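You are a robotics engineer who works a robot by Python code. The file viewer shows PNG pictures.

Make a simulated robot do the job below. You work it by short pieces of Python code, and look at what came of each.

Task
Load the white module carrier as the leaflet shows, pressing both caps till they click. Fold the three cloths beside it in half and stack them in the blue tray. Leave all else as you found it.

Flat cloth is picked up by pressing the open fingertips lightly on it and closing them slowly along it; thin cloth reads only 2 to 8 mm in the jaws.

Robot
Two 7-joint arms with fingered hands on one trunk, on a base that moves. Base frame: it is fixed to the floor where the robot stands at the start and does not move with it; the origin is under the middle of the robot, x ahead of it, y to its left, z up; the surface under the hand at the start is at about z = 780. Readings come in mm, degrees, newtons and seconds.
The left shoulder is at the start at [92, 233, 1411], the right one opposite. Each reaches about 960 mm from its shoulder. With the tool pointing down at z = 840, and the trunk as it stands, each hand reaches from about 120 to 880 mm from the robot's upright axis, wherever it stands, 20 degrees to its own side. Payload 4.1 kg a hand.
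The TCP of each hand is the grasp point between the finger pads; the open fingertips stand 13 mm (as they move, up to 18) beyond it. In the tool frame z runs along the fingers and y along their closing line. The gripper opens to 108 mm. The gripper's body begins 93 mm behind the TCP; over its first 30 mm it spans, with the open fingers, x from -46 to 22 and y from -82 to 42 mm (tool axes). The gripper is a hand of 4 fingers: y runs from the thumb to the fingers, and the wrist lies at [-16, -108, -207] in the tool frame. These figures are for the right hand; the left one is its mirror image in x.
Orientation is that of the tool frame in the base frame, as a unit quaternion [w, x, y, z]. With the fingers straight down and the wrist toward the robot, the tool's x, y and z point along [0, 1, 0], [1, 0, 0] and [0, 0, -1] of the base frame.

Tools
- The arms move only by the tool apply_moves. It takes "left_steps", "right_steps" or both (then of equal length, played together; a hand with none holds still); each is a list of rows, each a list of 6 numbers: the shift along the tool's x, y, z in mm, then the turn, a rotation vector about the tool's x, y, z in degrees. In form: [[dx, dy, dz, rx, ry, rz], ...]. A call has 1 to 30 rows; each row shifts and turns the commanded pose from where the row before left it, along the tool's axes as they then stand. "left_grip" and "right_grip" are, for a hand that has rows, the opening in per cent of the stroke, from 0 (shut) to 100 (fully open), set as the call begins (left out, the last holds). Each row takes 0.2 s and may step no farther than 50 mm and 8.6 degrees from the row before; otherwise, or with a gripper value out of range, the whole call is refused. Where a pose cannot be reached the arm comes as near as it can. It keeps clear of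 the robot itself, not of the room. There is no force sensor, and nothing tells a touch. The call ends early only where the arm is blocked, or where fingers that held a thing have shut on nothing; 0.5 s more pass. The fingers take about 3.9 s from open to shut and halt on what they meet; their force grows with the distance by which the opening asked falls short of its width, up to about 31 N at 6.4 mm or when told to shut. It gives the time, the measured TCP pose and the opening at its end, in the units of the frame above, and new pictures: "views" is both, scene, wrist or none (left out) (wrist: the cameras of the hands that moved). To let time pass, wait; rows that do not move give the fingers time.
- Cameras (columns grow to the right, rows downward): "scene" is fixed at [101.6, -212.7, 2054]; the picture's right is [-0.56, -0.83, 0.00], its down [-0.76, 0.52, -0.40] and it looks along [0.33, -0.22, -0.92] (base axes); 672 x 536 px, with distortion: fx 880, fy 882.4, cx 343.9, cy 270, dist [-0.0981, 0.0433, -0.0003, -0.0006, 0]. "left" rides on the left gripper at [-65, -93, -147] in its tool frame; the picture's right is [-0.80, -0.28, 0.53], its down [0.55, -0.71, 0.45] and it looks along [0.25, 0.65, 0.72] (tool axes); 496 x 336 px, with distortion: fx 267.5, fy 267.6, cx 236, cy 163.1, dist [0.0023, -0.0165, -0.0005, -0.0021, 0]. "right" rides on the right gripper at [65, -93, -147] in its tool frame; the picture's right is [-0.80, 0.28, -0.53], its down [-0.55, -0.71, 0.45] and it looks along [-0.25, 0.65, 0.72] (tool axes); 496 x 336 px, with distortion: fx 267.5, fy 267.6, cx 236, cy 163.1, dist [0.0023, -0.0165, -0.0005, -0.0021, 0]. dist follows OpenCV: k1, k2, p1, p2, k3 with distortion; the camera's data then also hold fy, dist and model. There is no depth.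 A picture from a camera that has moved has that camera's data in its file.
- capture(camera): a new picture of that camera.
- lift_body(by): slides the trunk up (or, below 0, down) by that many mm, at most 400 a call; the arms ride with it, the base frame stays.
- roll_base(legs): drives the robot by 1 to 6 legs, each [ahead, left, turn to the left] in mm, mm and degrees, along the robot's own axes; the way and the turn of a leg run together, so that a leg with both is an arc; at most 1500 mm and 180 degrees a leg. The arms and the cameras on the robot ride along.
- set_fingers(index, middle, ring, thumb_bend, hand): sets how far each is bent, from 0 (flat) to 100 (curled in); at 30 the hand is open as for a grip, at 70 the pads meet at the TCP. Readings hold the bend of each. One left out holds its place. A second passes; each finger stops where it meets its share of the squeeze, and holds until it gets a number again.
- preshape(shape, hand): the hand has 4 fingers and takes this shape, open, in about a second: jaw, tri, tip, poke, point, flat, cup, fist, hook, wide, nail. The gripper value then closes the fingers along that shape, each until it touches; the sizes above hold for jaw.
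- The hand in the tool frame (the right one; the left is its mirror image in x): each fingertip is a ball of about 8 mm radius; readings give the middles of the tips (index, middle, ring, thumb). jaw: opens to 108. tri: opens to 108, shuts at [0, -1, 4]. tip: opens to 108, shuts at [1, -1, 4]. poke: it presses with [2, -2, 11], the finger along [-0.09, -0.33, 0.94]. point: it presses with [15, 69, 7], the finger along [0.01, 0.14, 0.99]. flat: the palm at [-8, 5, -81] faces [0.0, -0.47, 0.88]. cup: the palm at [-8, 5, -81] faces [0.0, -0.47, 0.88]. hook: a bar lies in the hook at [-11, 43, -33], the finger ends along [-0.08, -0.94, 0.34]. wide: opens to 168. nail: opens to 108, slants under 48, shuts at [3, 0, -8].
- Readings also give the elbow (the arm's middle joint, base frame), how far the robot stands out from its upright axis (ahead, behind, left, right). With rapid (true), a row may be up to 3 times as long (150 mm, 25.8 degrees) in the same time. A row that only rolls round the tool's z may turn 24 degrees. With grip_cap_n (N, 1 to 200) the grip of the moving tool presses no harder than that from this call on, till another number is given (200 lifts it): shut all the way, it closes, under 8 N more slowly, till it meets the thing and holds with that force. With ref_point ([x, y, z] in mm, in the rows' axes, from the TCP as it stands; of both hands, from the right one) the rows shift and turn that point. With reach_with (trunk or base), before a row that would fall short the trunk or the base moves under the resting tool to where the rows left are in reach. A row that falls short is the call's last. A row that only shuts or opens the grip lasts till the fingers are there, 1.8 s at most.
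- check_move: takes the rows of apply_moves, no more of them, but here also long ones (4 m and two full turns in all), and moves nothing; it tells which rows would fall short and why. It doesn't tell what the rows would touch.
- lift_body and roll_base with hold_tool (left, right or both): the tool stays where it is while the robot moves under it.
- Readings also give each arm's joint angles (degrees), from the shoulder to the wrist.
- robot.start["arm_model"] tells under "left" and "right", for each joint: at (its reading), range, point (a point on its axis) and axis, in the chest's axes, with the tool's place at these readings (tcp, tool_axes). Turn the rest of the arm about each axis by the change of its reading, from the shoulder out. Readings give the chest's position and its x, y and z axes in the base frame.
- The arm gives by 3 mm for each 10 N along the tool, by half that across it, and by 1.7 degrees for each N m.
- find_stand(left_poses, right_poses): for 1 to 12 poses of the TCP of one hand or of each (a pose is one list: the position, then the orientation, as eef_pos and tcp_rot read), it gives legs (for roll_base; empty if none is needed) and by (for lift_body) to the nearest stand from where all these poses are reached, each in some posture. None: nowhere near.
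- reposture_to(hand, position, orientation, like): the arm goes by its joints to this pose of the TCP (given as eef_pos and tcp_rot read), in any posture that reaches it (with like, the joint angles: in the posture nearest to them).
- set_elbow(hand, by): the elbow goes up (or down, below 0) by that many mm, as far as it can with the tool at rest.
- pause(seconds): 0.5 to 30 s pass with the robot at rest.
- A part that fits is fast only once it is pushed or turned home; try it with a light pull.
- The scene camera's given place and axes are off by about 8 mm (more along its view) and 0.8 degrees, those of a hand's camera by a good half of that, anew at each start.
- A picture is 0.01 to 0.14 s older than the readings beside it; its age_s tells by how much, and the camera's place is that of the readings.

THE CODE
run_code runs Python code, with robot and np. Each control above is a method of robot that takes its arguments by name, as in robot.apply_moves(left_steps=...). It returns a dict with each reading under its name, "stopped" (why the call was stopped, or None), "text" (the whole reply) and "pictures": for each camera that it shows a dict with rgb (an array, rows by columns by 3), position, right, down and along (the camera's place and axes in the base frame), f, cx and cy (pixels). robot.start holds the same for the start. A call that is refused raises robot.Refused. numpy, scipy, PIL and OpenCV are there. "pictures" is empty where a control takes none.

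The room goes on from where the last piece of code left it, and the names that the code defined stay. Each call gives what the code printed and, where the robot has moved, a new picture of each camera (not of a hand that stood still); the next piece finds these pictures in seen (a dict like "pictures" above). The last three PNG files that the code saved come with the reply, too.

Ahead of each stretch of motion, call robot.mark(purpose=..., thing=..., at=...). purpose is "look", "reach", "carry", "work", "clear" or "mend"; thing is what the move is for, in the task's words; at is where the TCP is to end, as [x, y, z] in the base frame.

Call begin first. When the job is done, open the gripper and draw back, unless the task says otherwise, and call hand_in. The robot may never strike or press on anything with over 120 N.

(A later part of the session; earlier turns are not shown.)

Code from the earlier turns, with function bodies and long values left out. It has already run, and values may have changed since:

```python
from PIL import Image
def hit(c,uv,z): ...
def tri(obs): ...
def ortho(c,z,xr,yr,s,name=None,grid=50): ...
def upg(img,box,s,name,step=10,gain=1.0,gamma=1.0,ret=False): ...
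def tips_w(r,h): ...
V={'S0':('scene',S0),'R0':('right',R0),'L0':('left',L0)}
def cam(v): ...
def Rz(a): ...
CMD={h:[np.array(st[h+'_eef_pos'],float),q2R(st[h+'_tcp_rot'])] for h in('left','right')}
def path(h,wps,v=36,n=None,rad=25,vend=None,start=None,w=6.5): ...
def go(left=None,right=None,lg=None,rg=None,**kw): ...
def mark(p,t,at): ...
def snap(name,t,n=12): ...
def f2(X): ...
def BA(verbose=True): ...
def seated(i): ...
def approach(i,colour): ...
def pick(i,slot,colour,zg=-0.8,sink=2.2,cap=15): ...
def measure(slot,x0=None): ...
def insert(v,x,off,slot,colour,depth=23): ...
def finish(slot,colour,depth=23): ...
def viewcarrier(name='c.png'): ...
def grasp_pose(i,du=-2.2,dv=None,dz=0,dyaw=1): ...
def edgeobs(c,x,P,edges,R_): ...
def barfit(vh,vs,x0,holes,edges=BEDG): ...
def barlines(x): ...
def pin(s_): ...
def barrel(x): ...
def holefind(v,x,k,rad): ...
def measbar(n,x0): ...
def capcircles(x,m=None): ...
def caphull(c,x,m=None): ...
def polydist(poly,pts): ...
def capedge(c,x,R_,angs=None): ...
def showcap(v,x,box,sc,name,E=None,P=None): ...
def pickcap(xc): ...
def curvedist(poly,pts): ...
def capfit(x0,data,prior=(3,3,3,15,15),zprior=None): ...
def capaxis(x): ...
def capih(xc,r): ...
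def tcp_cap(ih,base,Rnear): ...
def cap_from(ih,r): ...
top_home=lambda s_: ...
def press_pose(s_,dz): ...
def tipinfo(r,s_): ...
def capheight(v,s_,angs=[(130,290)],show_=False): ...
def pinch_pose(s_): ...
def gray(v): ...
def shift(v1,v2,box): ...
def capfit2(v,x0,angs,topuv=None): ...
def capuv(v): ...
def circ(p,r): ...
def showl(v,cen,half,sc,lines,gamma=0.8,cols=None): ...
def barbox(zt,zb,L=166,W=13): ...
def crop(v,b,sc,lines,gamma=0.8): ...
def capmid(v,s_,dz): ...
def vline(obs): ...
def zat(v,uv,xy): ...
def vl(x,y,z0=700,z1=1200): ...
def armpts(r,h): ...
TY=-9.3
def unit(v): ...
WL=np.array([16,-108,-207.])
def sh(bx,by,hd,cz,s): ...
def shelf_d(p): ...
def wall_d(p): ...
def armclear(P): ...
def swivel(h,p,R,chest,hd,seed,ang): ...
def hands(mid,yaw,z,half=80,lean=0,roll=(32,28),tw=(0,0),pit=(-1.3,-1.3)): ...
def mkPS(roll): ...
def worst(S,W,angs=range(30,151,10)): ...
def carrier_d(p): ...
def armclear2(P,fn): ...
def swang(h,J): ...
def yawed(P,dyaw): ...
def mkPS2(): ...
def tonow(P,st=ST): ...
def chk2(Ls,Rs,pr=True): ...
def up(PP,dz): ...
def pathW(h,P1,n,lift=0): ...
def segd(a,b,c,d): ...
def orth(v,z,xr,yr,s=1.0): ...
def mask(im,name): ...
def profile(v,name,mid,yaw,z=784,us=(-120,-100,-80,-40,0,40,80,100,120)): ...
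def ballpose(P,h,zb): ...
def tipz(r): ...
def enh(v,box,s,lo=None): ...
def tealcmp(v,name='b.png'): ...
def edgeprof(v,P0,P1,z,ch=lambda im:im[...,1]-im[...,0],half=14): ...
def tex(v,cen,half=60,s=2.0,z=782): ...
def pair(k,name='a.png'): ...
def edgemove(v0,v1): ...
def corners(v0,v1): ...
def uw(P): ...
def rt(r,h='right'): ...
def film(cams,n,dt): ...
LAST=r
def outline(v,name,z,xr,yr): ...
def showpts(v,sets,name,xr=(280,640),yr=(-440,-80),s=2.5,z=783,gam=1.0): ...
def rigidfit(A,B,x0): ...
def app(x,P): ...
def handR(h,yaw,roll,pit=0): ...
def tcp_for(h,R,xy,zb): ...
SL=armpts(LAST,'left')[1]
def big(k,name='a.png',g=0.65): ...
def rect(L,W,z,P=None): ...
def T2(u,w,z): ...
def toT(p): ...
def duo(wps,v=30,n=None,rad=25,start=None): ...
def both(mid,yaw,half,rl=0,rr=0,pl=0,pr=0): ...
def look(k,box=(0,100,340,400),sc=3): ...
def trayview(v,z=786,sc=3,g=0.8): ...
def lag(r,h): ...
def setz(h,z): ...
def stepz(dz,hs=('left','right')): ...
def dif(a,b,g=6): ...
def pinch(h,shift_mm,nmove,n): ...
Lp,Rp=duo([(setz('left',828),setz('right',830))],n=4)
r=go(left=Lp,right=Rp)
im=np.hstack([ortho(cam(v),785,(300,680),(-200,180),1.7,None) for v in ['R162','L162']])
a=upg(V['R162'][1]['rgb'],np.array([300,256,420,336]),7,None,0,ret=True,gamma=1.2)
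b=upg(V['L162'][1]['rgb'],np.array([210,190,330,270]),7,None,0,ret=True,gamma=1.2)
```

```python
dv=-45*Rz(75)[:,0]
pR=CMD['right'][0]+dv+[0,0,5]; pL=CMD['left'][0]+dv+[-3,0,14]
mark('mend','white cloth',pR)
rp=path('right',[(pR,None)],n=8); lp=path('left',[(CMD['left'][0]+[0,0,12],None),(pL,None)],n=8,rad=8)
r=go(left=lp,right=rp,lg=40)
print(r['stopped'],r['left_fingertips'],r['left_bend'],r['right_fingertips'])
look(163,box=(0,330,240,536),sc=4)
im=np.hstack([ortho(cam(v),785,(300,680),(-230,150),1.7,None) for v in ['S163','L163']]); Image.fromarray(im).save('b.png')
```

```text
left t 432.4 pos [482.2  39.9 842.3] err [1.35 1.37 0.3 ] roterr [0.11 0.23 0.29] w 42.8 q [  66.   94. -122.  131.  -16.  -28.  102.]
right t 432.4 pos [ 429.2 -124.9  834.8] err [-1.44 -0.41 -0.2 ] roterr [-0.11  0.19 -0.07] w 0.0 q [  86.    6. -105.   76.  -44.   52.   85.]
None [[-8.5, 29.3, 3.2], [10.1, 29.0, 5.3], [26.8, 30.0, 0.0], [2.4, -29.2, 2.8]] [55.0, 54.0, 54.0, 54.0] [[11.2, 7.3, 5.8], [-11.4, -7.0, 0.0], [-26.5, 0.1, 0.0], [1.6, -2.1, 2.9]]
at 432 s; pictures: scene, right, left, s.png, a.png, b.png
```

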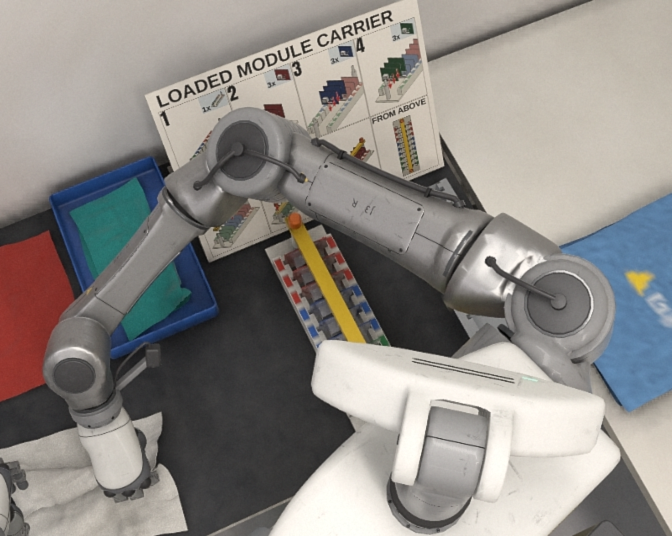

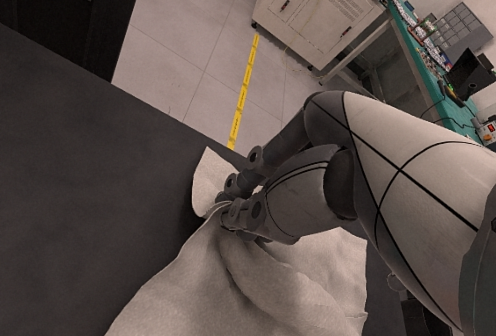

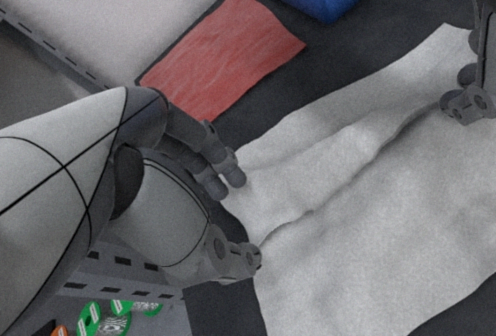

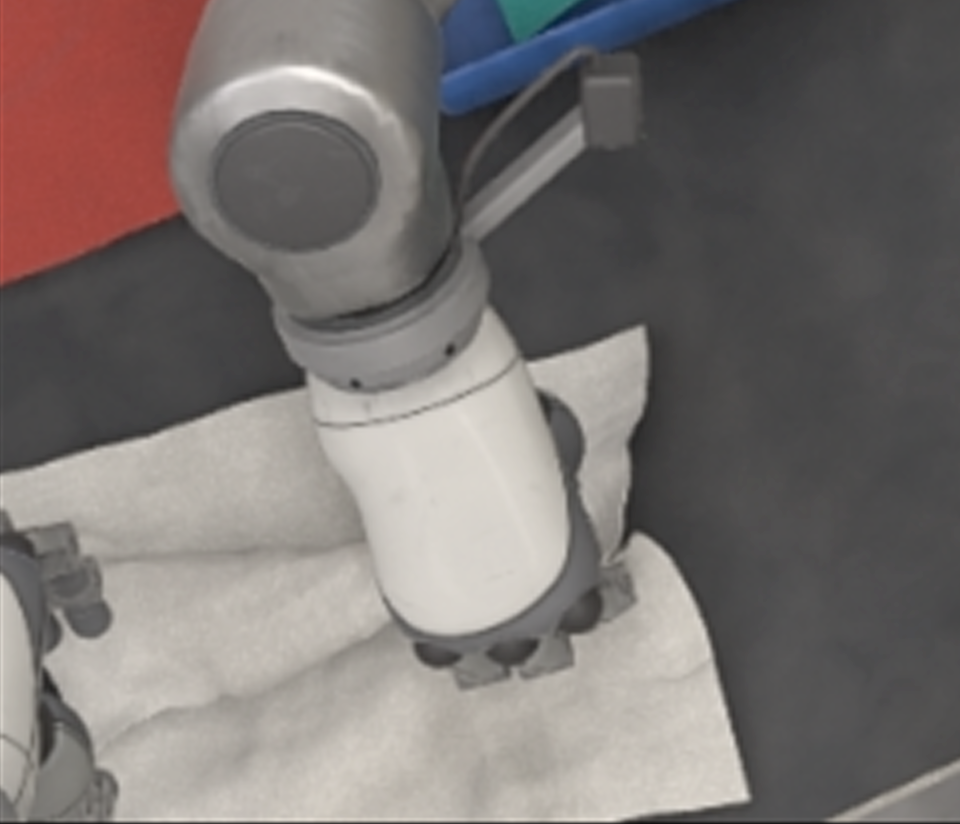

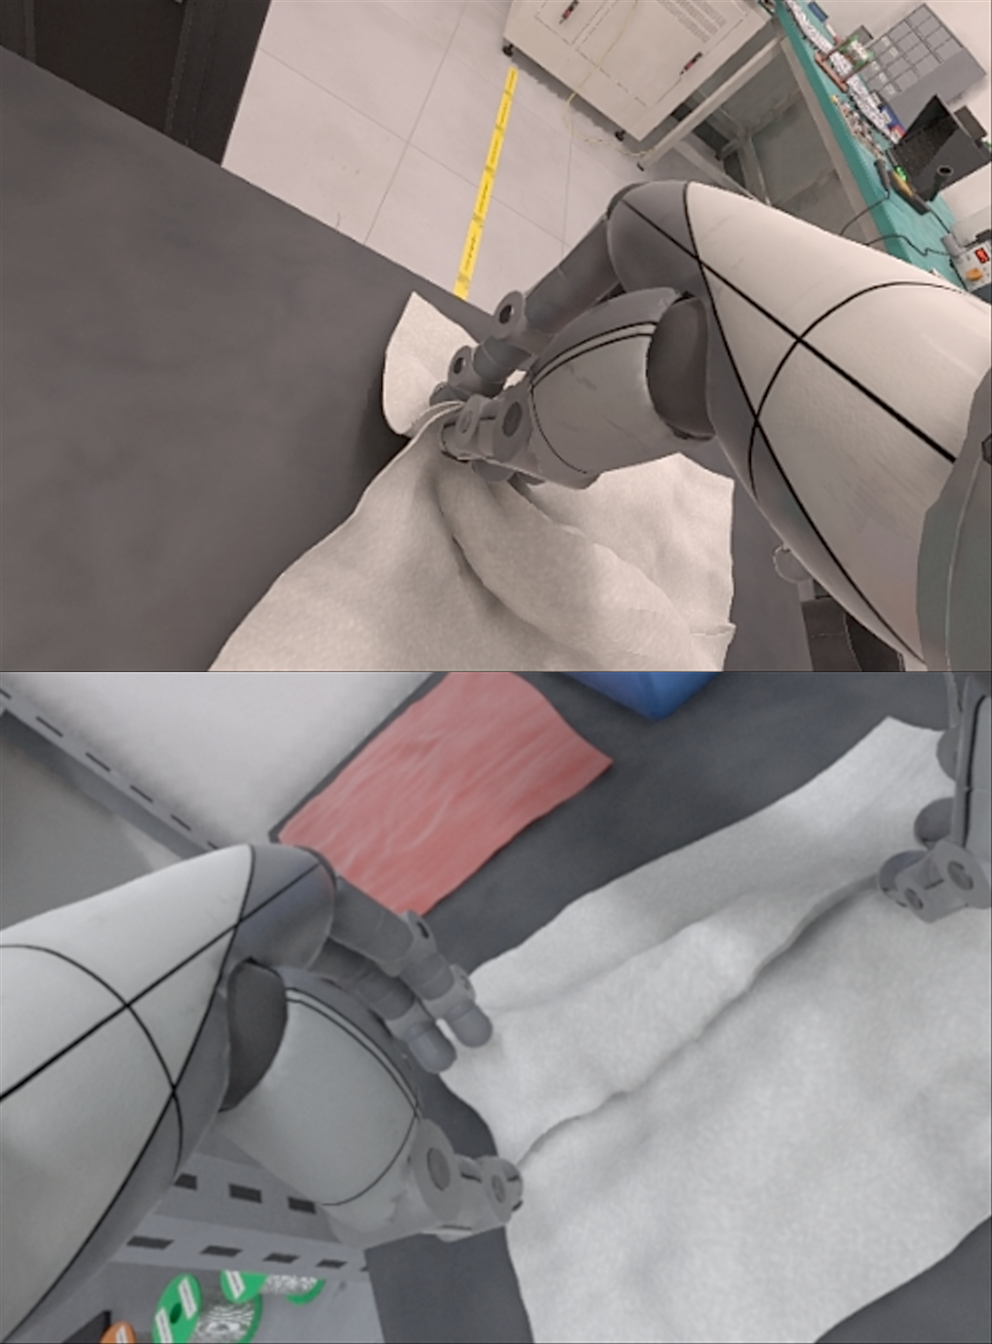

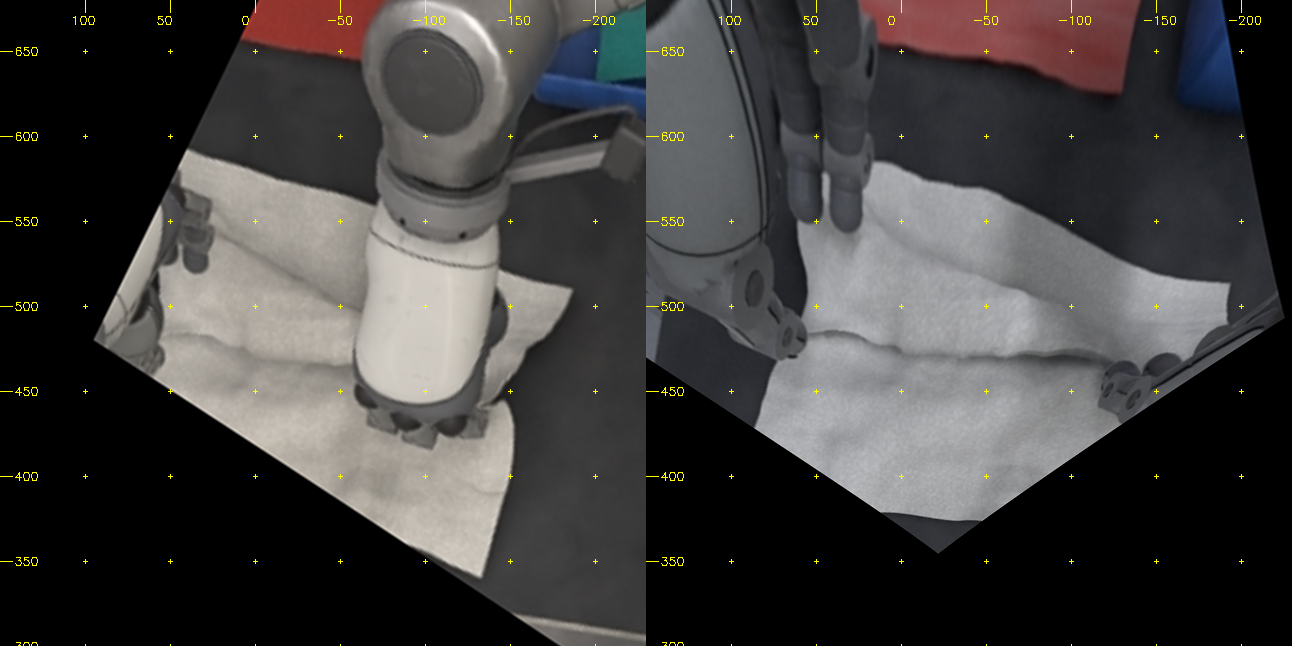

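```python
print('NL',hit(cam('R163'),np.array((733,480))/2,786).round(1))
from scipy import ndimage as ndi
def sweep(va,vb,xr,yr,zs,s=1.0,win=9,hp=6):
    sc=[]
    for z in zs:
        A,X,Y=orth(va,z,xr,yr,s); B,_,_=orth(vb,z,xr,yr,s)
        A=A.mean(2); B=B.mean(2)
        A=ndi.gaussian_filter(A,0.8)-ndi.gaussian_filter(A,hp); B=ndi.gaussian_filter(B,0.8)-ndi.gaussian_filter(B,hp)
        g=lambda x: ndi.gaussian_filter(x,win/2)
        sc.append(g(A*B)/np.sqrt(g(A*A)*g(B*B)+1e-6))
    sc=np.array(sc); return np.array(zs)[sc.argmax(0)],sc.max(0),X,Y
snap('S163','scene',40); snap('L163','left',40); snap('R163','right',40)
zs=np.arange(780,835,1.0)
Z,Q,X,Y=sweep('S163','L163',(380,610),(-70,90),zs,win=16)
for y in (40,25,10,-10,-30,-50):
    j=int(y+70); print(y,' '.join('%3d%s'%(Z[i,j]-780,'*' if Q[i,j]>0.6 else ' ') for i in range(40,220,10)))
print('x ',' '.join('%4d'%(380+i) for i in range(40,220,10)))
a=upg(V['R163'][1]['rgb'],np.array([200,210,420,336]),4,None,0,ret=True,gamma=2.0)
b=upg(V['L163'][1]['rgb'],np.array([200,80,420,290]),4,None,0,ret=True,gamma=2.0)
Image.fromarray(np.vstack([a,b])).save('a.png')
```

```text
NL [392.9 101.2 786. ]
40   0    0   54   51   50   50   42*  31*  13*   1*   0   48   52   52   51   43   38    5 
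25   1    0    5    0   17   13*  12*  11*  54*  53*  51*  27   21   18   52   41   37    7 
10  54   39   29   22   18*  15*  13*  12*  54*  53*  24*  24*  23   16    8*   7*   7*   7*
-10  54   38   33*  28*  24*  22*  18*  37*  28   23*  21*  20*  12    6*   5*   6*   6*   7*
-30  41   36*  33*  32*  31*  29*  39*  36*  32*  28*  25*  20    9*   6*   6*   6*   6*   6*
-50  31*  30*  38   38*  37*  44*  40*  38*  36*  32   24   15    8*   8*   8*   8*   8*   8*
x   420  430  440  450  460  470  480  490  500  510  520  530  540  550  560  570  580  590
at 432 s; pictures: a.png
```

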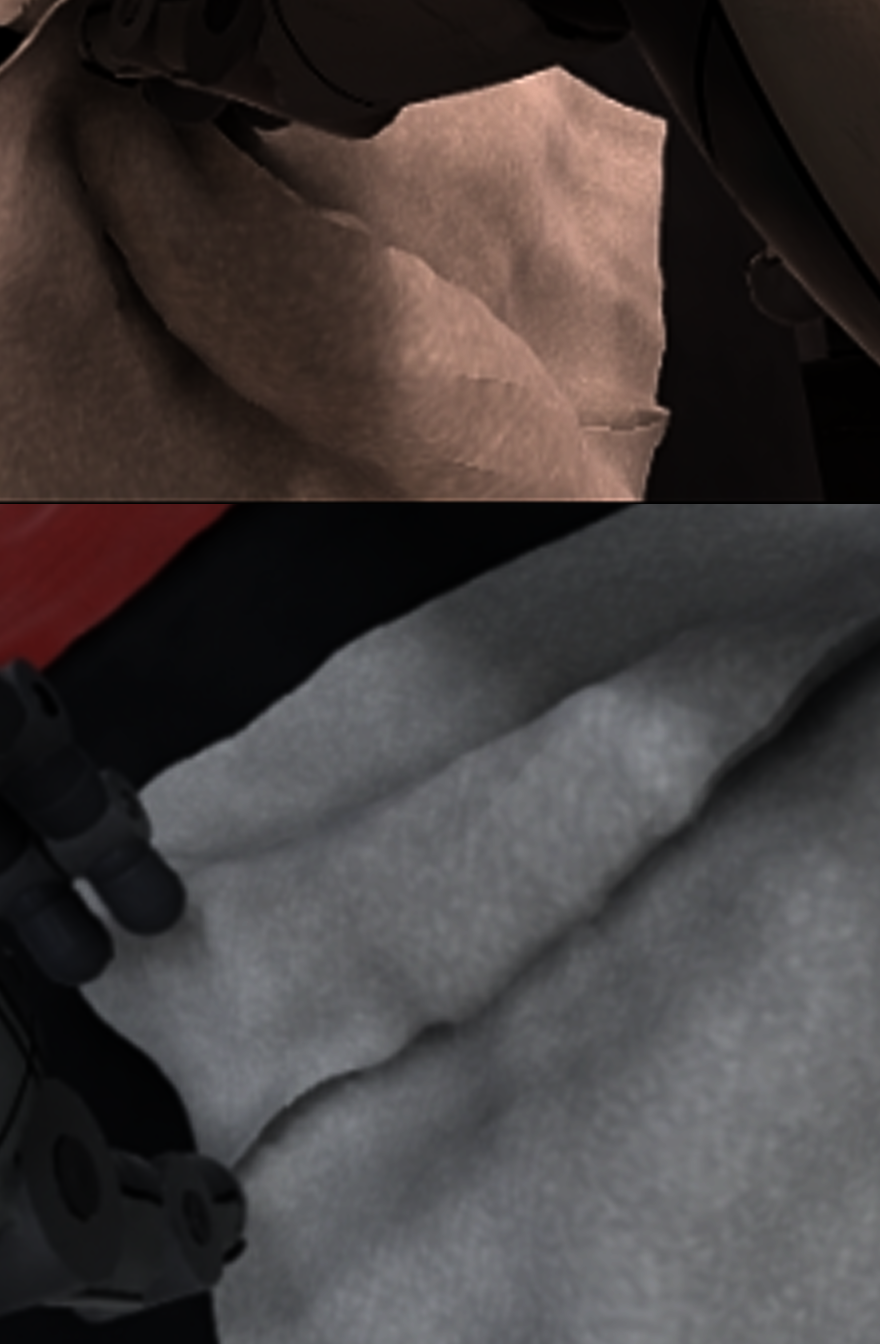

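```python
RLw=handR('left',74,0,0.0); PL3=np.array([502.5,17.0])
lp=path('left',[(np.r_[PL3+[-3,3],832],RLw),(np.r_[PL3,815],RLw),(np.r_[PL3,794.2],RLw)],n=8,rad=10)
mark('reach','white cloth',np.r_[PL3,794.2])
r=go(left=lp,right=path('right',[(CMD['right'][0]+[0,1,6],None)],n=4),lg=60)
print(tips_w(r,'left').round(1),r['left_bend'])
look(164,box=(0,330,240,536),sc=4)
```

```text
left t 434.5 pos [503.5  18.8 794.9] err [1.  1.8 0.7] roterr [0.18 0.14 0.26] w 63.5 q [  62.   84. -120.  125.  -19.  -29.  106.]
right t 434.5 pos [ 430.  -124.1  841.1] err [-0.64 -0.61  0.1 ] roterr [-0.11  0.19 -0.07] w 0.0 q [  87.    7. -104.   77.  -44.   53.   85.]
[[539.7  -0.9 789.3]
 [543.8  15.8 789.8]
 [549.7  33.5 795.3]
 [466.   33.9 791.5]] [46.0, 46.0, 46.0, 47.0]
at 435 s; pictures: scene, right, left, s.png, a.png
```

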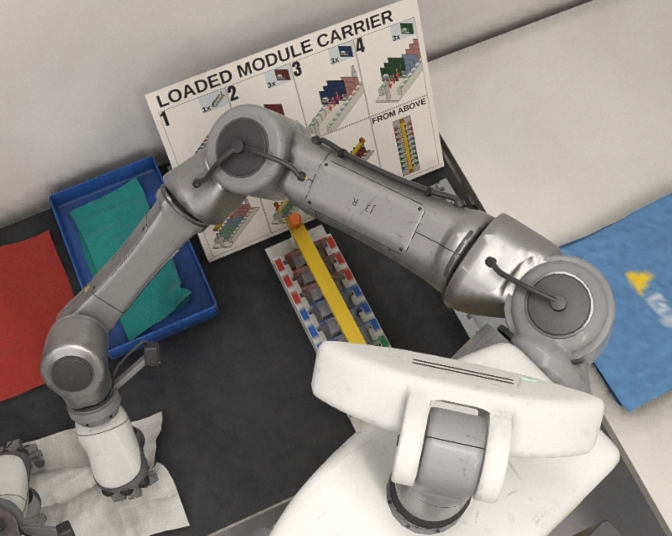

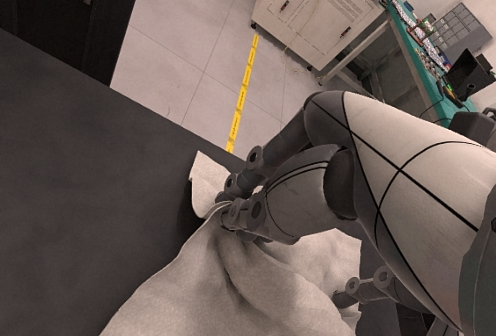

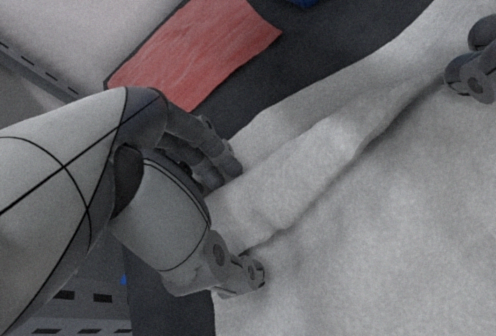

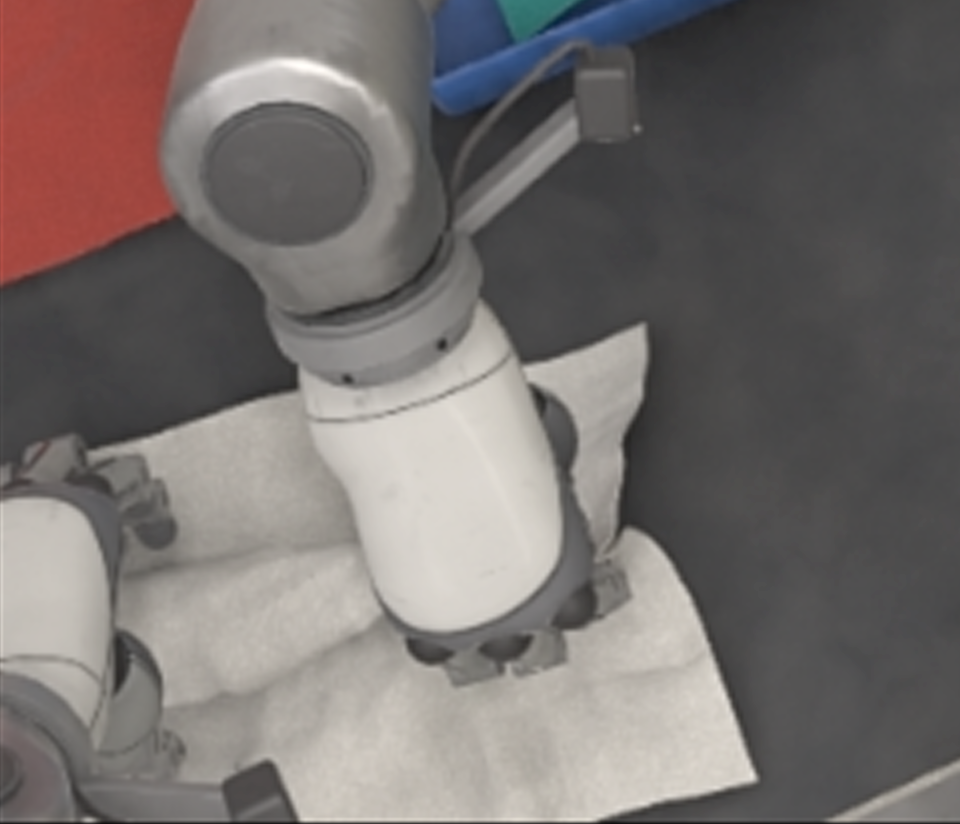

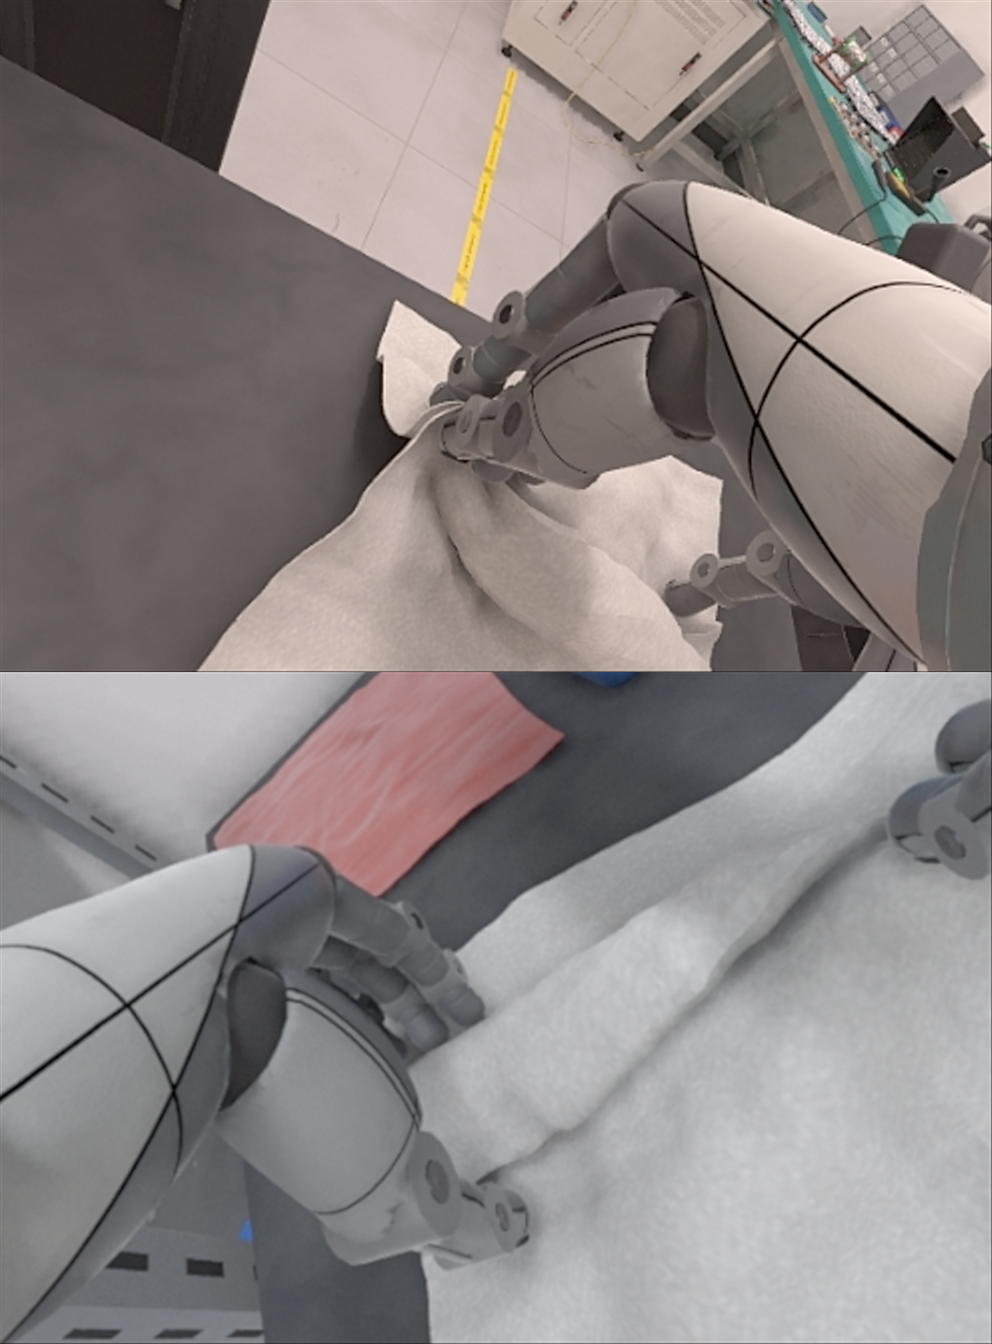

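```python
r=pinch('left',25,12,13)
print(r['stopped'],r['left_fingertips'],r['left_bend'])
look(165,box=(0,330,240,536),sc=4)
im=np.hstack([ortho(cam(v),785,(300,680),(-230,150),1.7,None) for v in ['S165','L165']]); Image.fromarray(im).save('b.png')
```

```text
left t 437.7 pos [479.4  25.3 795. ] err [0.93 1.41 0.8 ] roterr [ 0.16 -0.02  0.26] w 0.0 q [  59.   87. -119.  126.  -23.  -29.  107.]
None [[-8.7, 0.8, 3.6], [7.9, 2.1, 6.0], [26.6, -0.1, -0.4], [-1.1, -11.2, 4.1]] [70.0, 71.0, 72.0, 70.0]
at 438 s; pictures: scene, left, s.png, a.png, b.png
```

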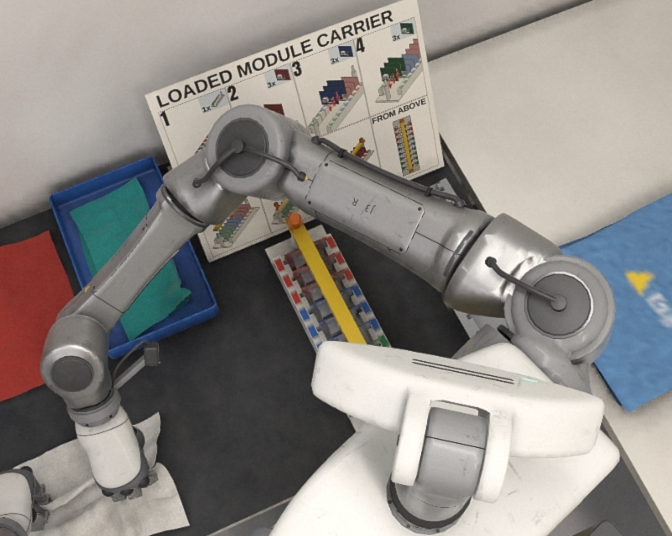

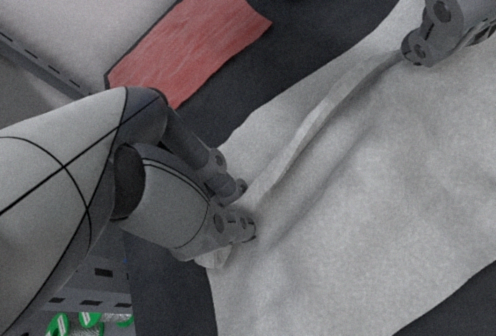

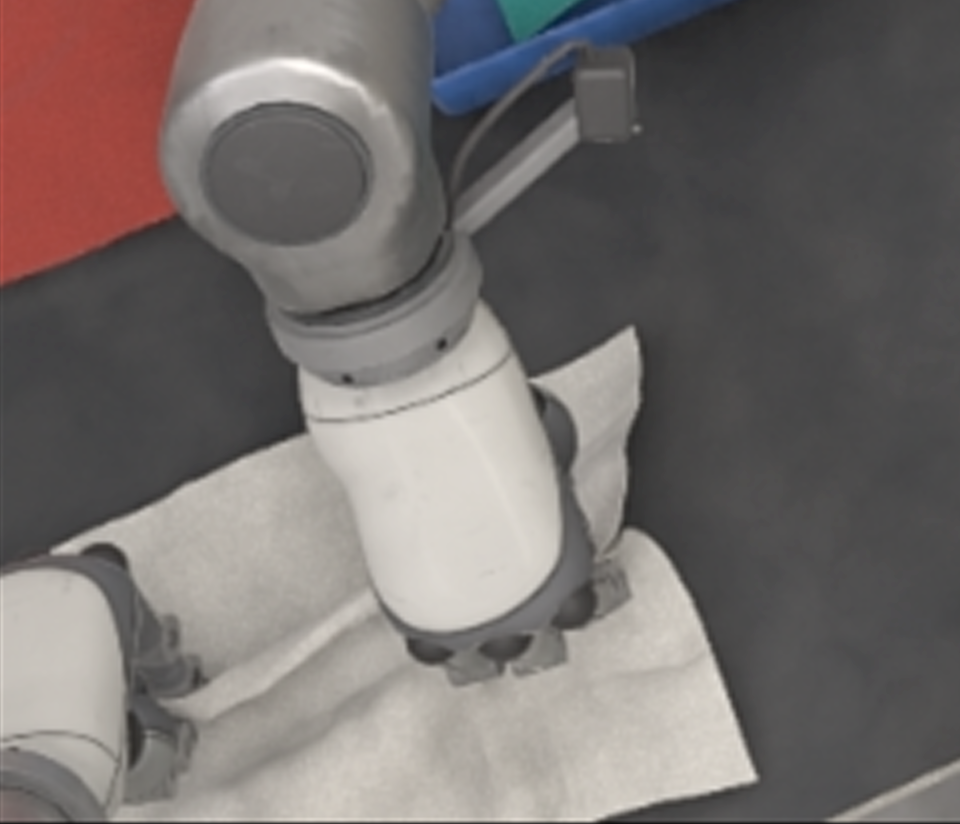

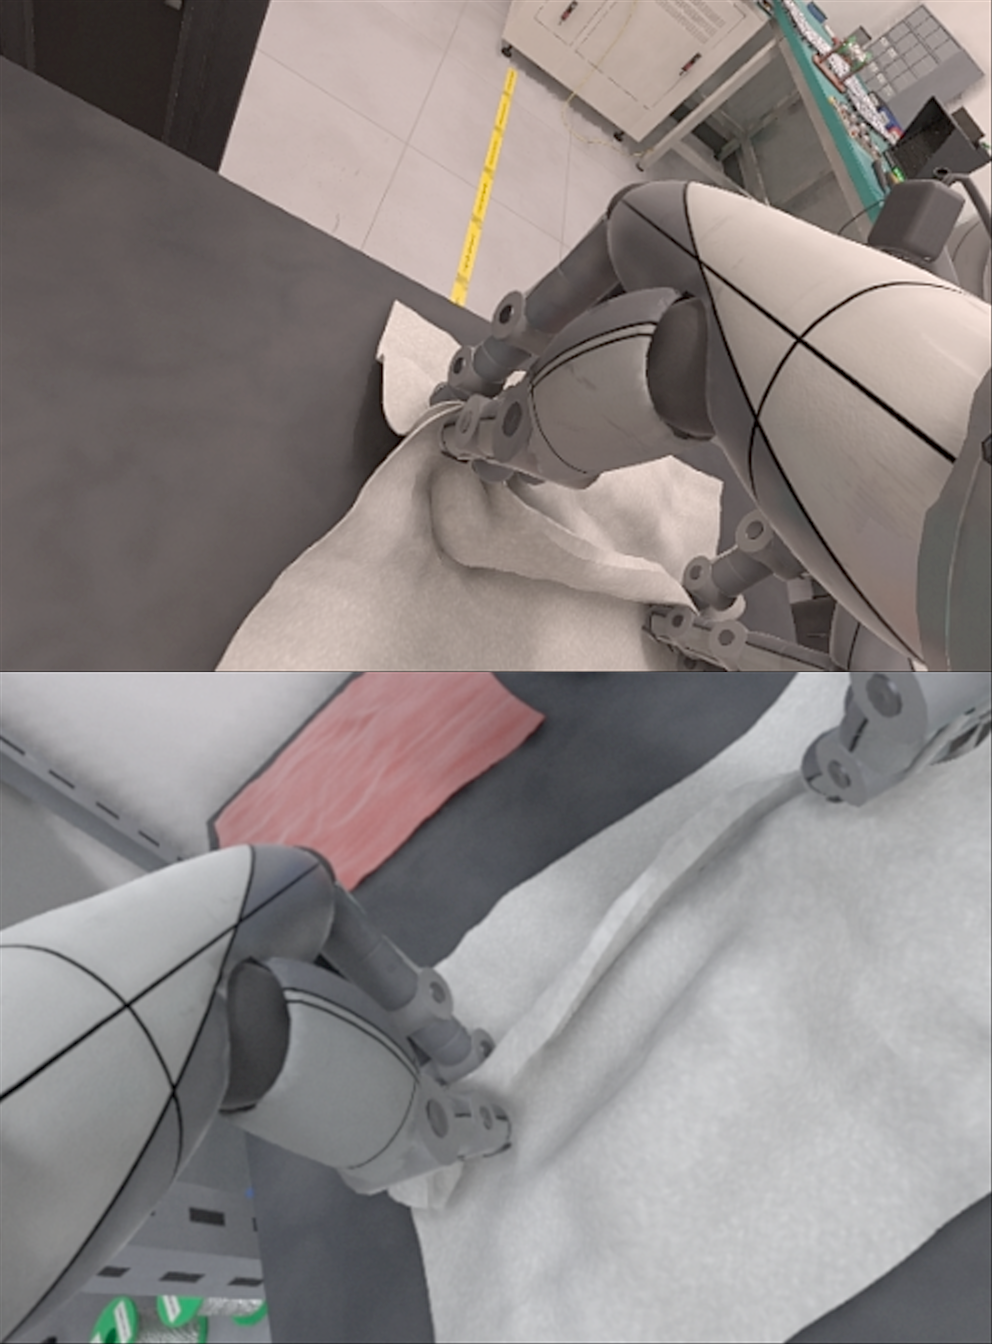

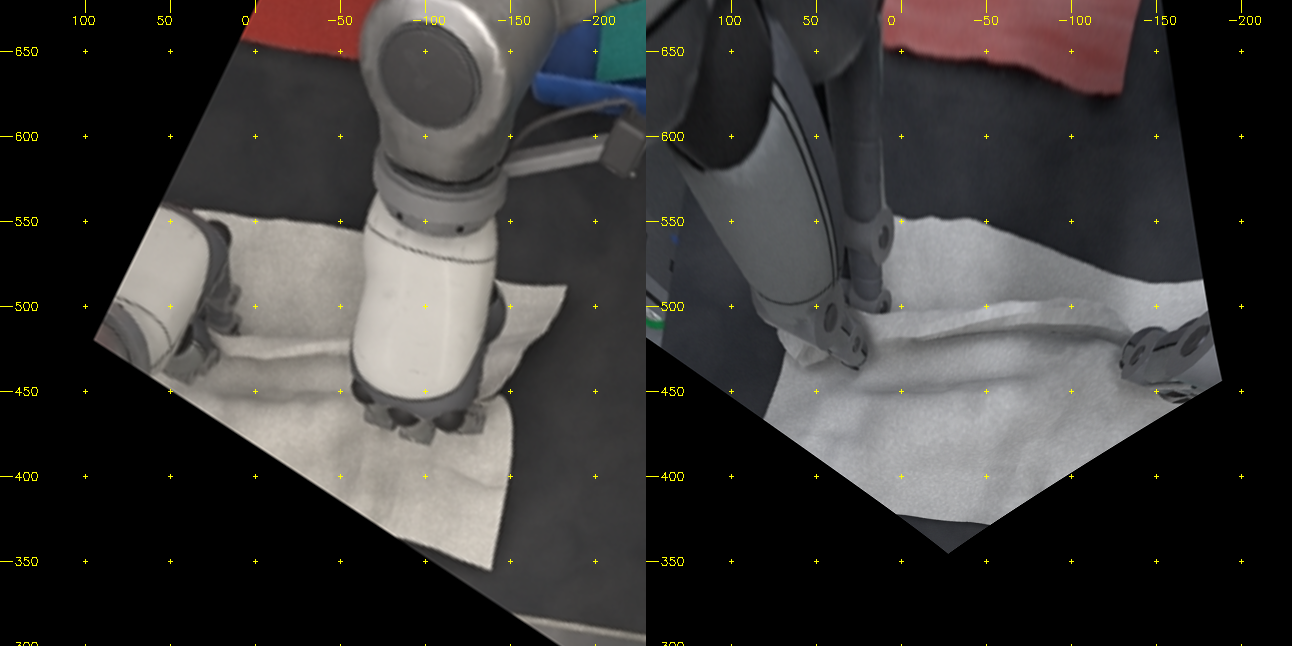

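```python
mS=(CMD['left'][0]+CMD['right'][0])/2; d0=CMD['left'][0]-CMD['right'][0]; y0=np.degrees(np.arctan2(d0[1],d0[0])); print(mS,y0,np.linalg.norm(d0))
HW=82.5
mE=T2(3,130,938)
wp=[both(np.r_[mS[:2]+[2,-2],880],y0,HW),both(np.r_[mS[:2]+[12,-10],938],y0-5,HW)]
for s in np.linspace(0,1,6)[1:]:
    m=mS[:2]+(mE[:2]-mS[:2])*s+np.array([-12,-32])*np.sin(np.pi*s)
    wp.append(both(np.r_[m,946-8*s**3],(y0-5)+(TY-y0+5)*s,HW,21*max(0,(s-0.25)/0.75),0))
Lp,Rp=duo(wp,v=28,rad=30)
print(len(Lp))
for a,b in zip(Lp,Rp):
    w=a[0]+a[1]@WL; print(a[0].round(),b[0].round(),round(np.linalg.norm(a[0]-b[0])),w.round(),round(np.linalg.norm(w-SL)),round(worst(SL,w)))
chk2(Lp,Rp)
```

```text
[454.56 -49.8  817.6 ] 72.021800384495 161.86220723332443
23
[479.  24. 802.] [ 431. -124.  844.] 162 [ 379.   70. 1009.] 367 143
[479.  25. 818.] [ 431. -125.  852.] 161 [ 380.   71. 1025.] 358 144
[481.  25. 844.] [ 431. -127.  863.] 162 [ 382.   73. 1051.] 345 146
[483.  26. 871.] [ 431. -130.  878.] 164 [ 385.   74. 1078.] 334 143
[487.  23. 898.] [ 432. -132.  898.] 165 [ 391.   74. 1105.] 327 137
[496.  18. 922.] [ 434. -135.  922.] 165 [ 401.   73. 1129.] 325 130
[511.   9. 937.] [ 439. -139.  937.] 164 [ 420.   70. 1144.] 333 118
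[533.  -5. 942.] [ 448. -145.  942.] 164 [ 448.   65. 1149.] 352 102
[556. -19. 945.] [ 458. -150.  945.] 164 [ 479.   59. 1152.] 374 90
[579. -33. 946.] [ 471. -156.  946.] 164 [ 507.   48. 1153.] 393 82
[603. -48. 946.] [ 484. -160.  946.] 164 [ 534.   36. 1153.] 413 69
[626. -62. 946.] [ 499. -165.  946.] 164 [ 561.   24. 1153.] 433 56
[650. -75. 945.] [ 514. -167.  945.] 164 [ 588.   13. 1153.] 455 44
[675. -88. 945.] [ 532. -167.  945.] 164 [ 614.    3. 1152.] 477 34
[ 699. -100.  944.] [ 549. -167.  944.] 164 [ 641.   -8. 1151.] 501 24
[ 724. -112.  944.] [ 569. -165.  944.] 164 [ 668.  -16. 1150.] 525 16
[ 750. -122.  943.] [ 591. -160.  943.] 164 [ 696.  -23. 1148.] 551 15
[ 775. -132.  942.] [ 613. -155.  942.] 164 [ 724.  -30. 1146.] 578 19
[ 801. -141.  941.] [ 638. -149.  941.] 164 [ 752.  -34. 1144.] 606 28
[ 825. -148.  940.] [ 662. -141.  940.] 164 [ 779.  -38. 1141.] 632 41
[ 842. -154.  939.] [ 679. -136.  939.] 164 [ 799.  -40. 1139.] 651 54
[ 853. -157.  938.] [ 690. -133.  938.] 165 [ 811.  -42. 1137.] 663 65
[ 857. -158.  938.] [ 694. -132.  938.] 165 [ 816.  -42. 1137.] 668 69
every row is in reach
at 438 s; pictures: scene
```

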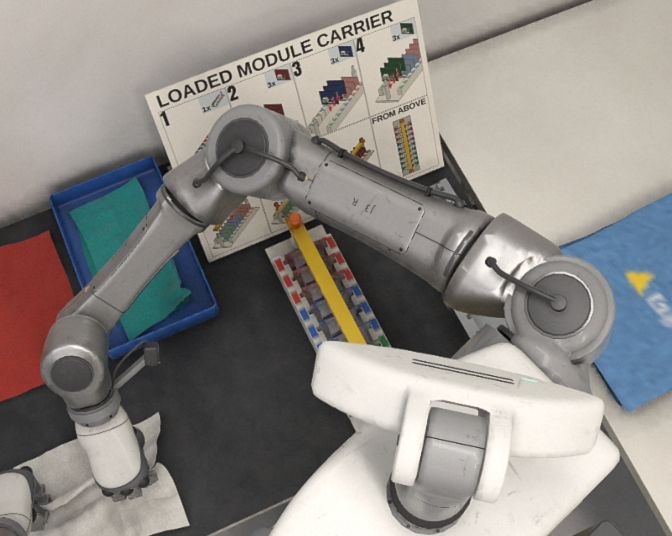

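```python
Lp,Rp=duo(wp[:2],v=26,rad=30)
mark('carry','white cloth',Rp[-1][0])
r=go(left=Lp,right=Rp)
print(r['stopped'],r['left_fingertips'],r['right_fingertips'])
look(166,box=(0,300,260,536),sc=4)
```

```text
left t 440.1 pos [500.4  17.4 938.2] err [1.64 1.25 0.2 ] roterr [ 0.22 -0.13  0.02] w 0.0 q [  86.  101. -126.  142.   20.  -26.   67.]
right t 440.1 pos [ 433.9 -136.5  937.8] err [-0.45 -0.75 -0.2 ] roterr [-0.51 -0.06 -0.14] w 0.0 q [  95.   15. -100.   88.  -41.   51.   96.]
None [[-8.6, 2.9, 4.2], [10.0, 0.0, 5.0], [26.6, -0.1, -0.4], [-1.0, -9.9, 2.8]] [[11.2, 7.3, 5.8], [-11.4, -7.0, 0.0], [-26.5, 0.1, 0.0], [1.6, -2.1, 2.9]]
at 440 s; pictures: scene, right, left, s.png, a.png
```

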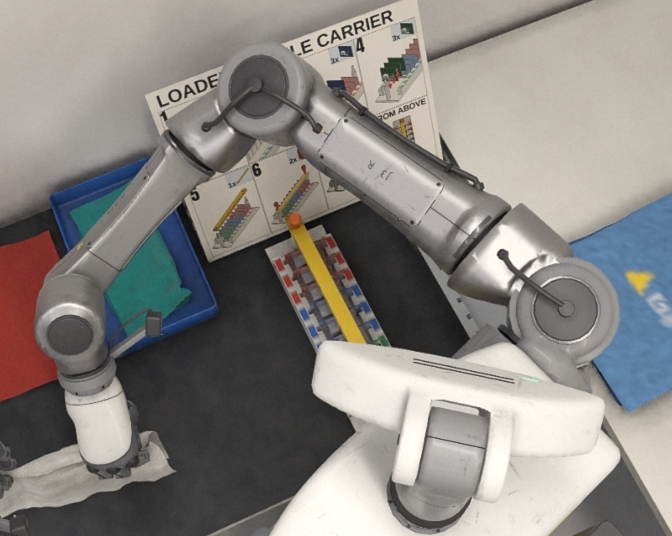

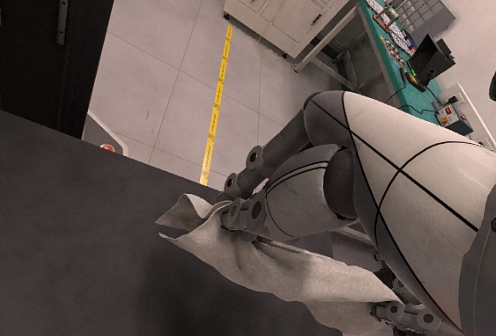

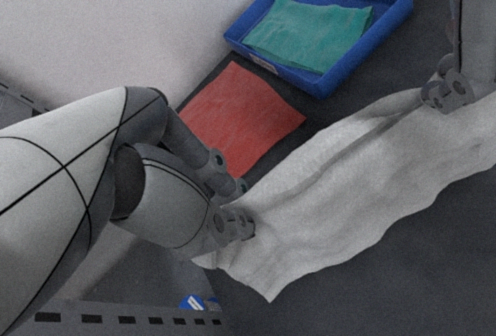

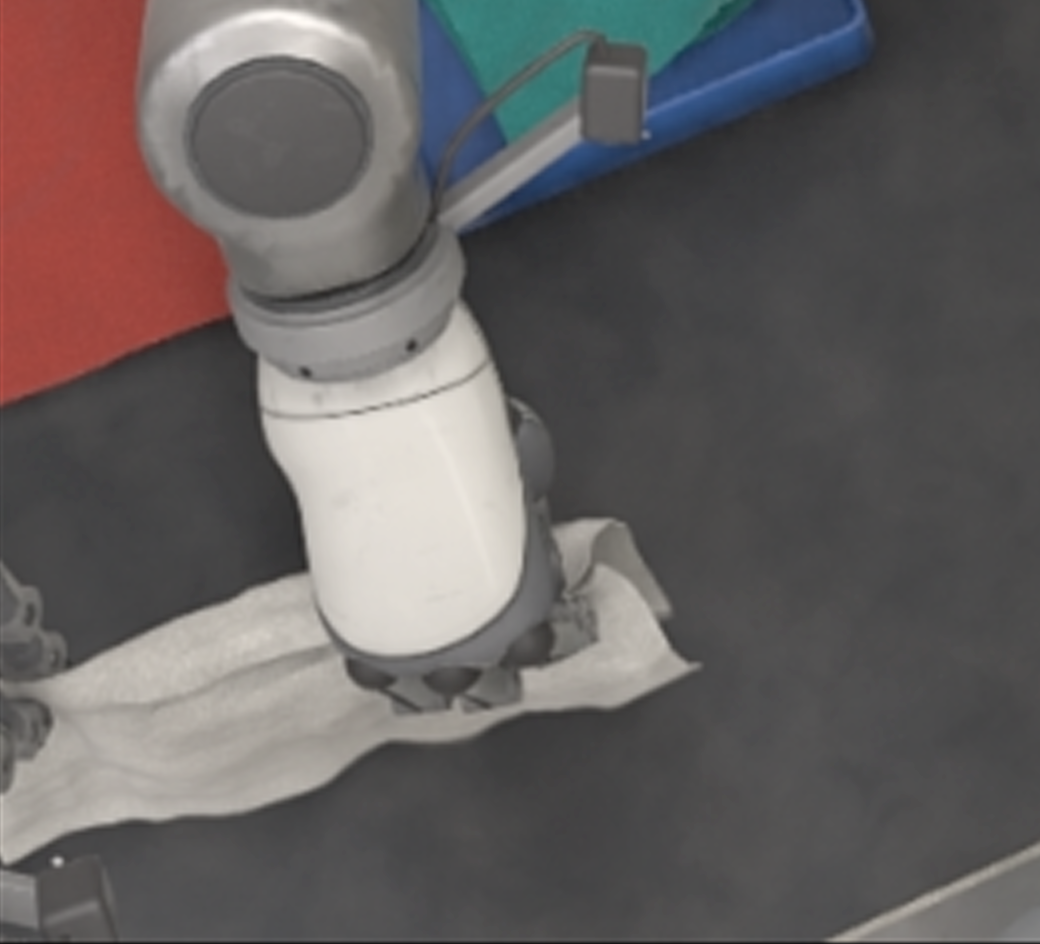

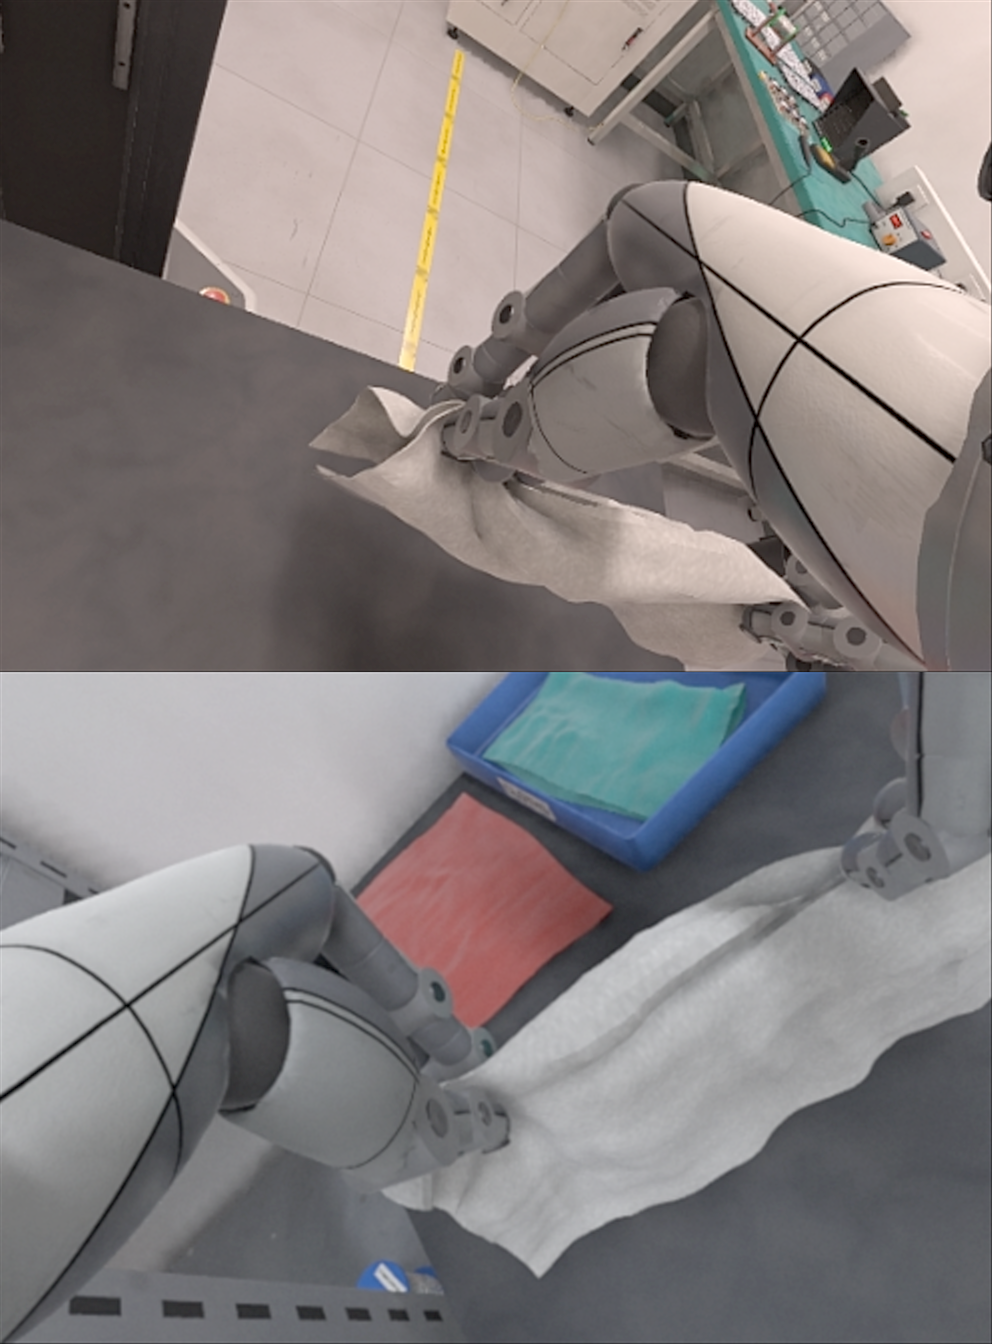

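```python
pL=np.array(LAST['left_eef_pos']); pR=np.array(LAST['right_eef_pos']); m=(pL+pR)/2; uu=unit(pL-pR); ww=np.array([-uu[1],uu[0],0])
for nm,o in [('R end, top layer',{'S166':(175,466.3),'R166':(154,223)}),('R end, bottom layer',{'S166':(168,453.8),'R166':(157.5,233.5)}),('L end, top layer',{'S166':(1.3,516),'L166':(270,302.5)})]:
    p,e_=tri([(cam(k),v) for k,v in o.items()]); print(nm,np.round([(p-m)@uu,(p-m)@ww,p[2]-m[2]]),e_)
wp=[]
m0=(CMD['left'][0]+CMD['right'][0])/2
for s in np.linspace(0,1,7)[1:]:
    m=m0[:2]+(mE[:2]-m0[:2])*s+np.array([-8,-50])*np.sin(np.pi*s)
    wp.append(both(np.r_[m,938+8*np.sin(np.pi*s)],(y0-5)+(TY-y0+5)*s,HW+1.5*s,21*max(0,(s-0.25)/0.75),0))
Lp,Rp=duo(wp,v=28,rad=30)
print(len(Lp),[round(worst(SL,a[0]+a[1]@WL)) for a in Lp]); print([ (b[0].round()) for b in Rp[::3]])
chk2(Lp,Rp)
```

```text
R end, top layer [-119.    6. -101.] [array([-0.,  0.]), array([-0., -0.])]
R end, bottom layer [-114.   -8.  -82.] [array([-0.1,  0. ]), array([-0.1, -0. ])]
L end, top layer [ 136.   27. -132.] [array([-0.1,  0.4]), array([-0. , -0.6])]
18 [123, 115, 106, 98, 85, 71, 58, 47, 36, 26, 20, 21, 25, 33, 45, 57, 67, 71]
[array([ 437., -139.,  938.]), array([ 465., -165.,  942.]), array([ 504., -186.,  945.]), array([ 552., -190.,  946.]), array([ 616., -170.,  943.]), array([ 679., -139.,  939.])]
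every row is in reach
at 440 s; pictures: scene
```

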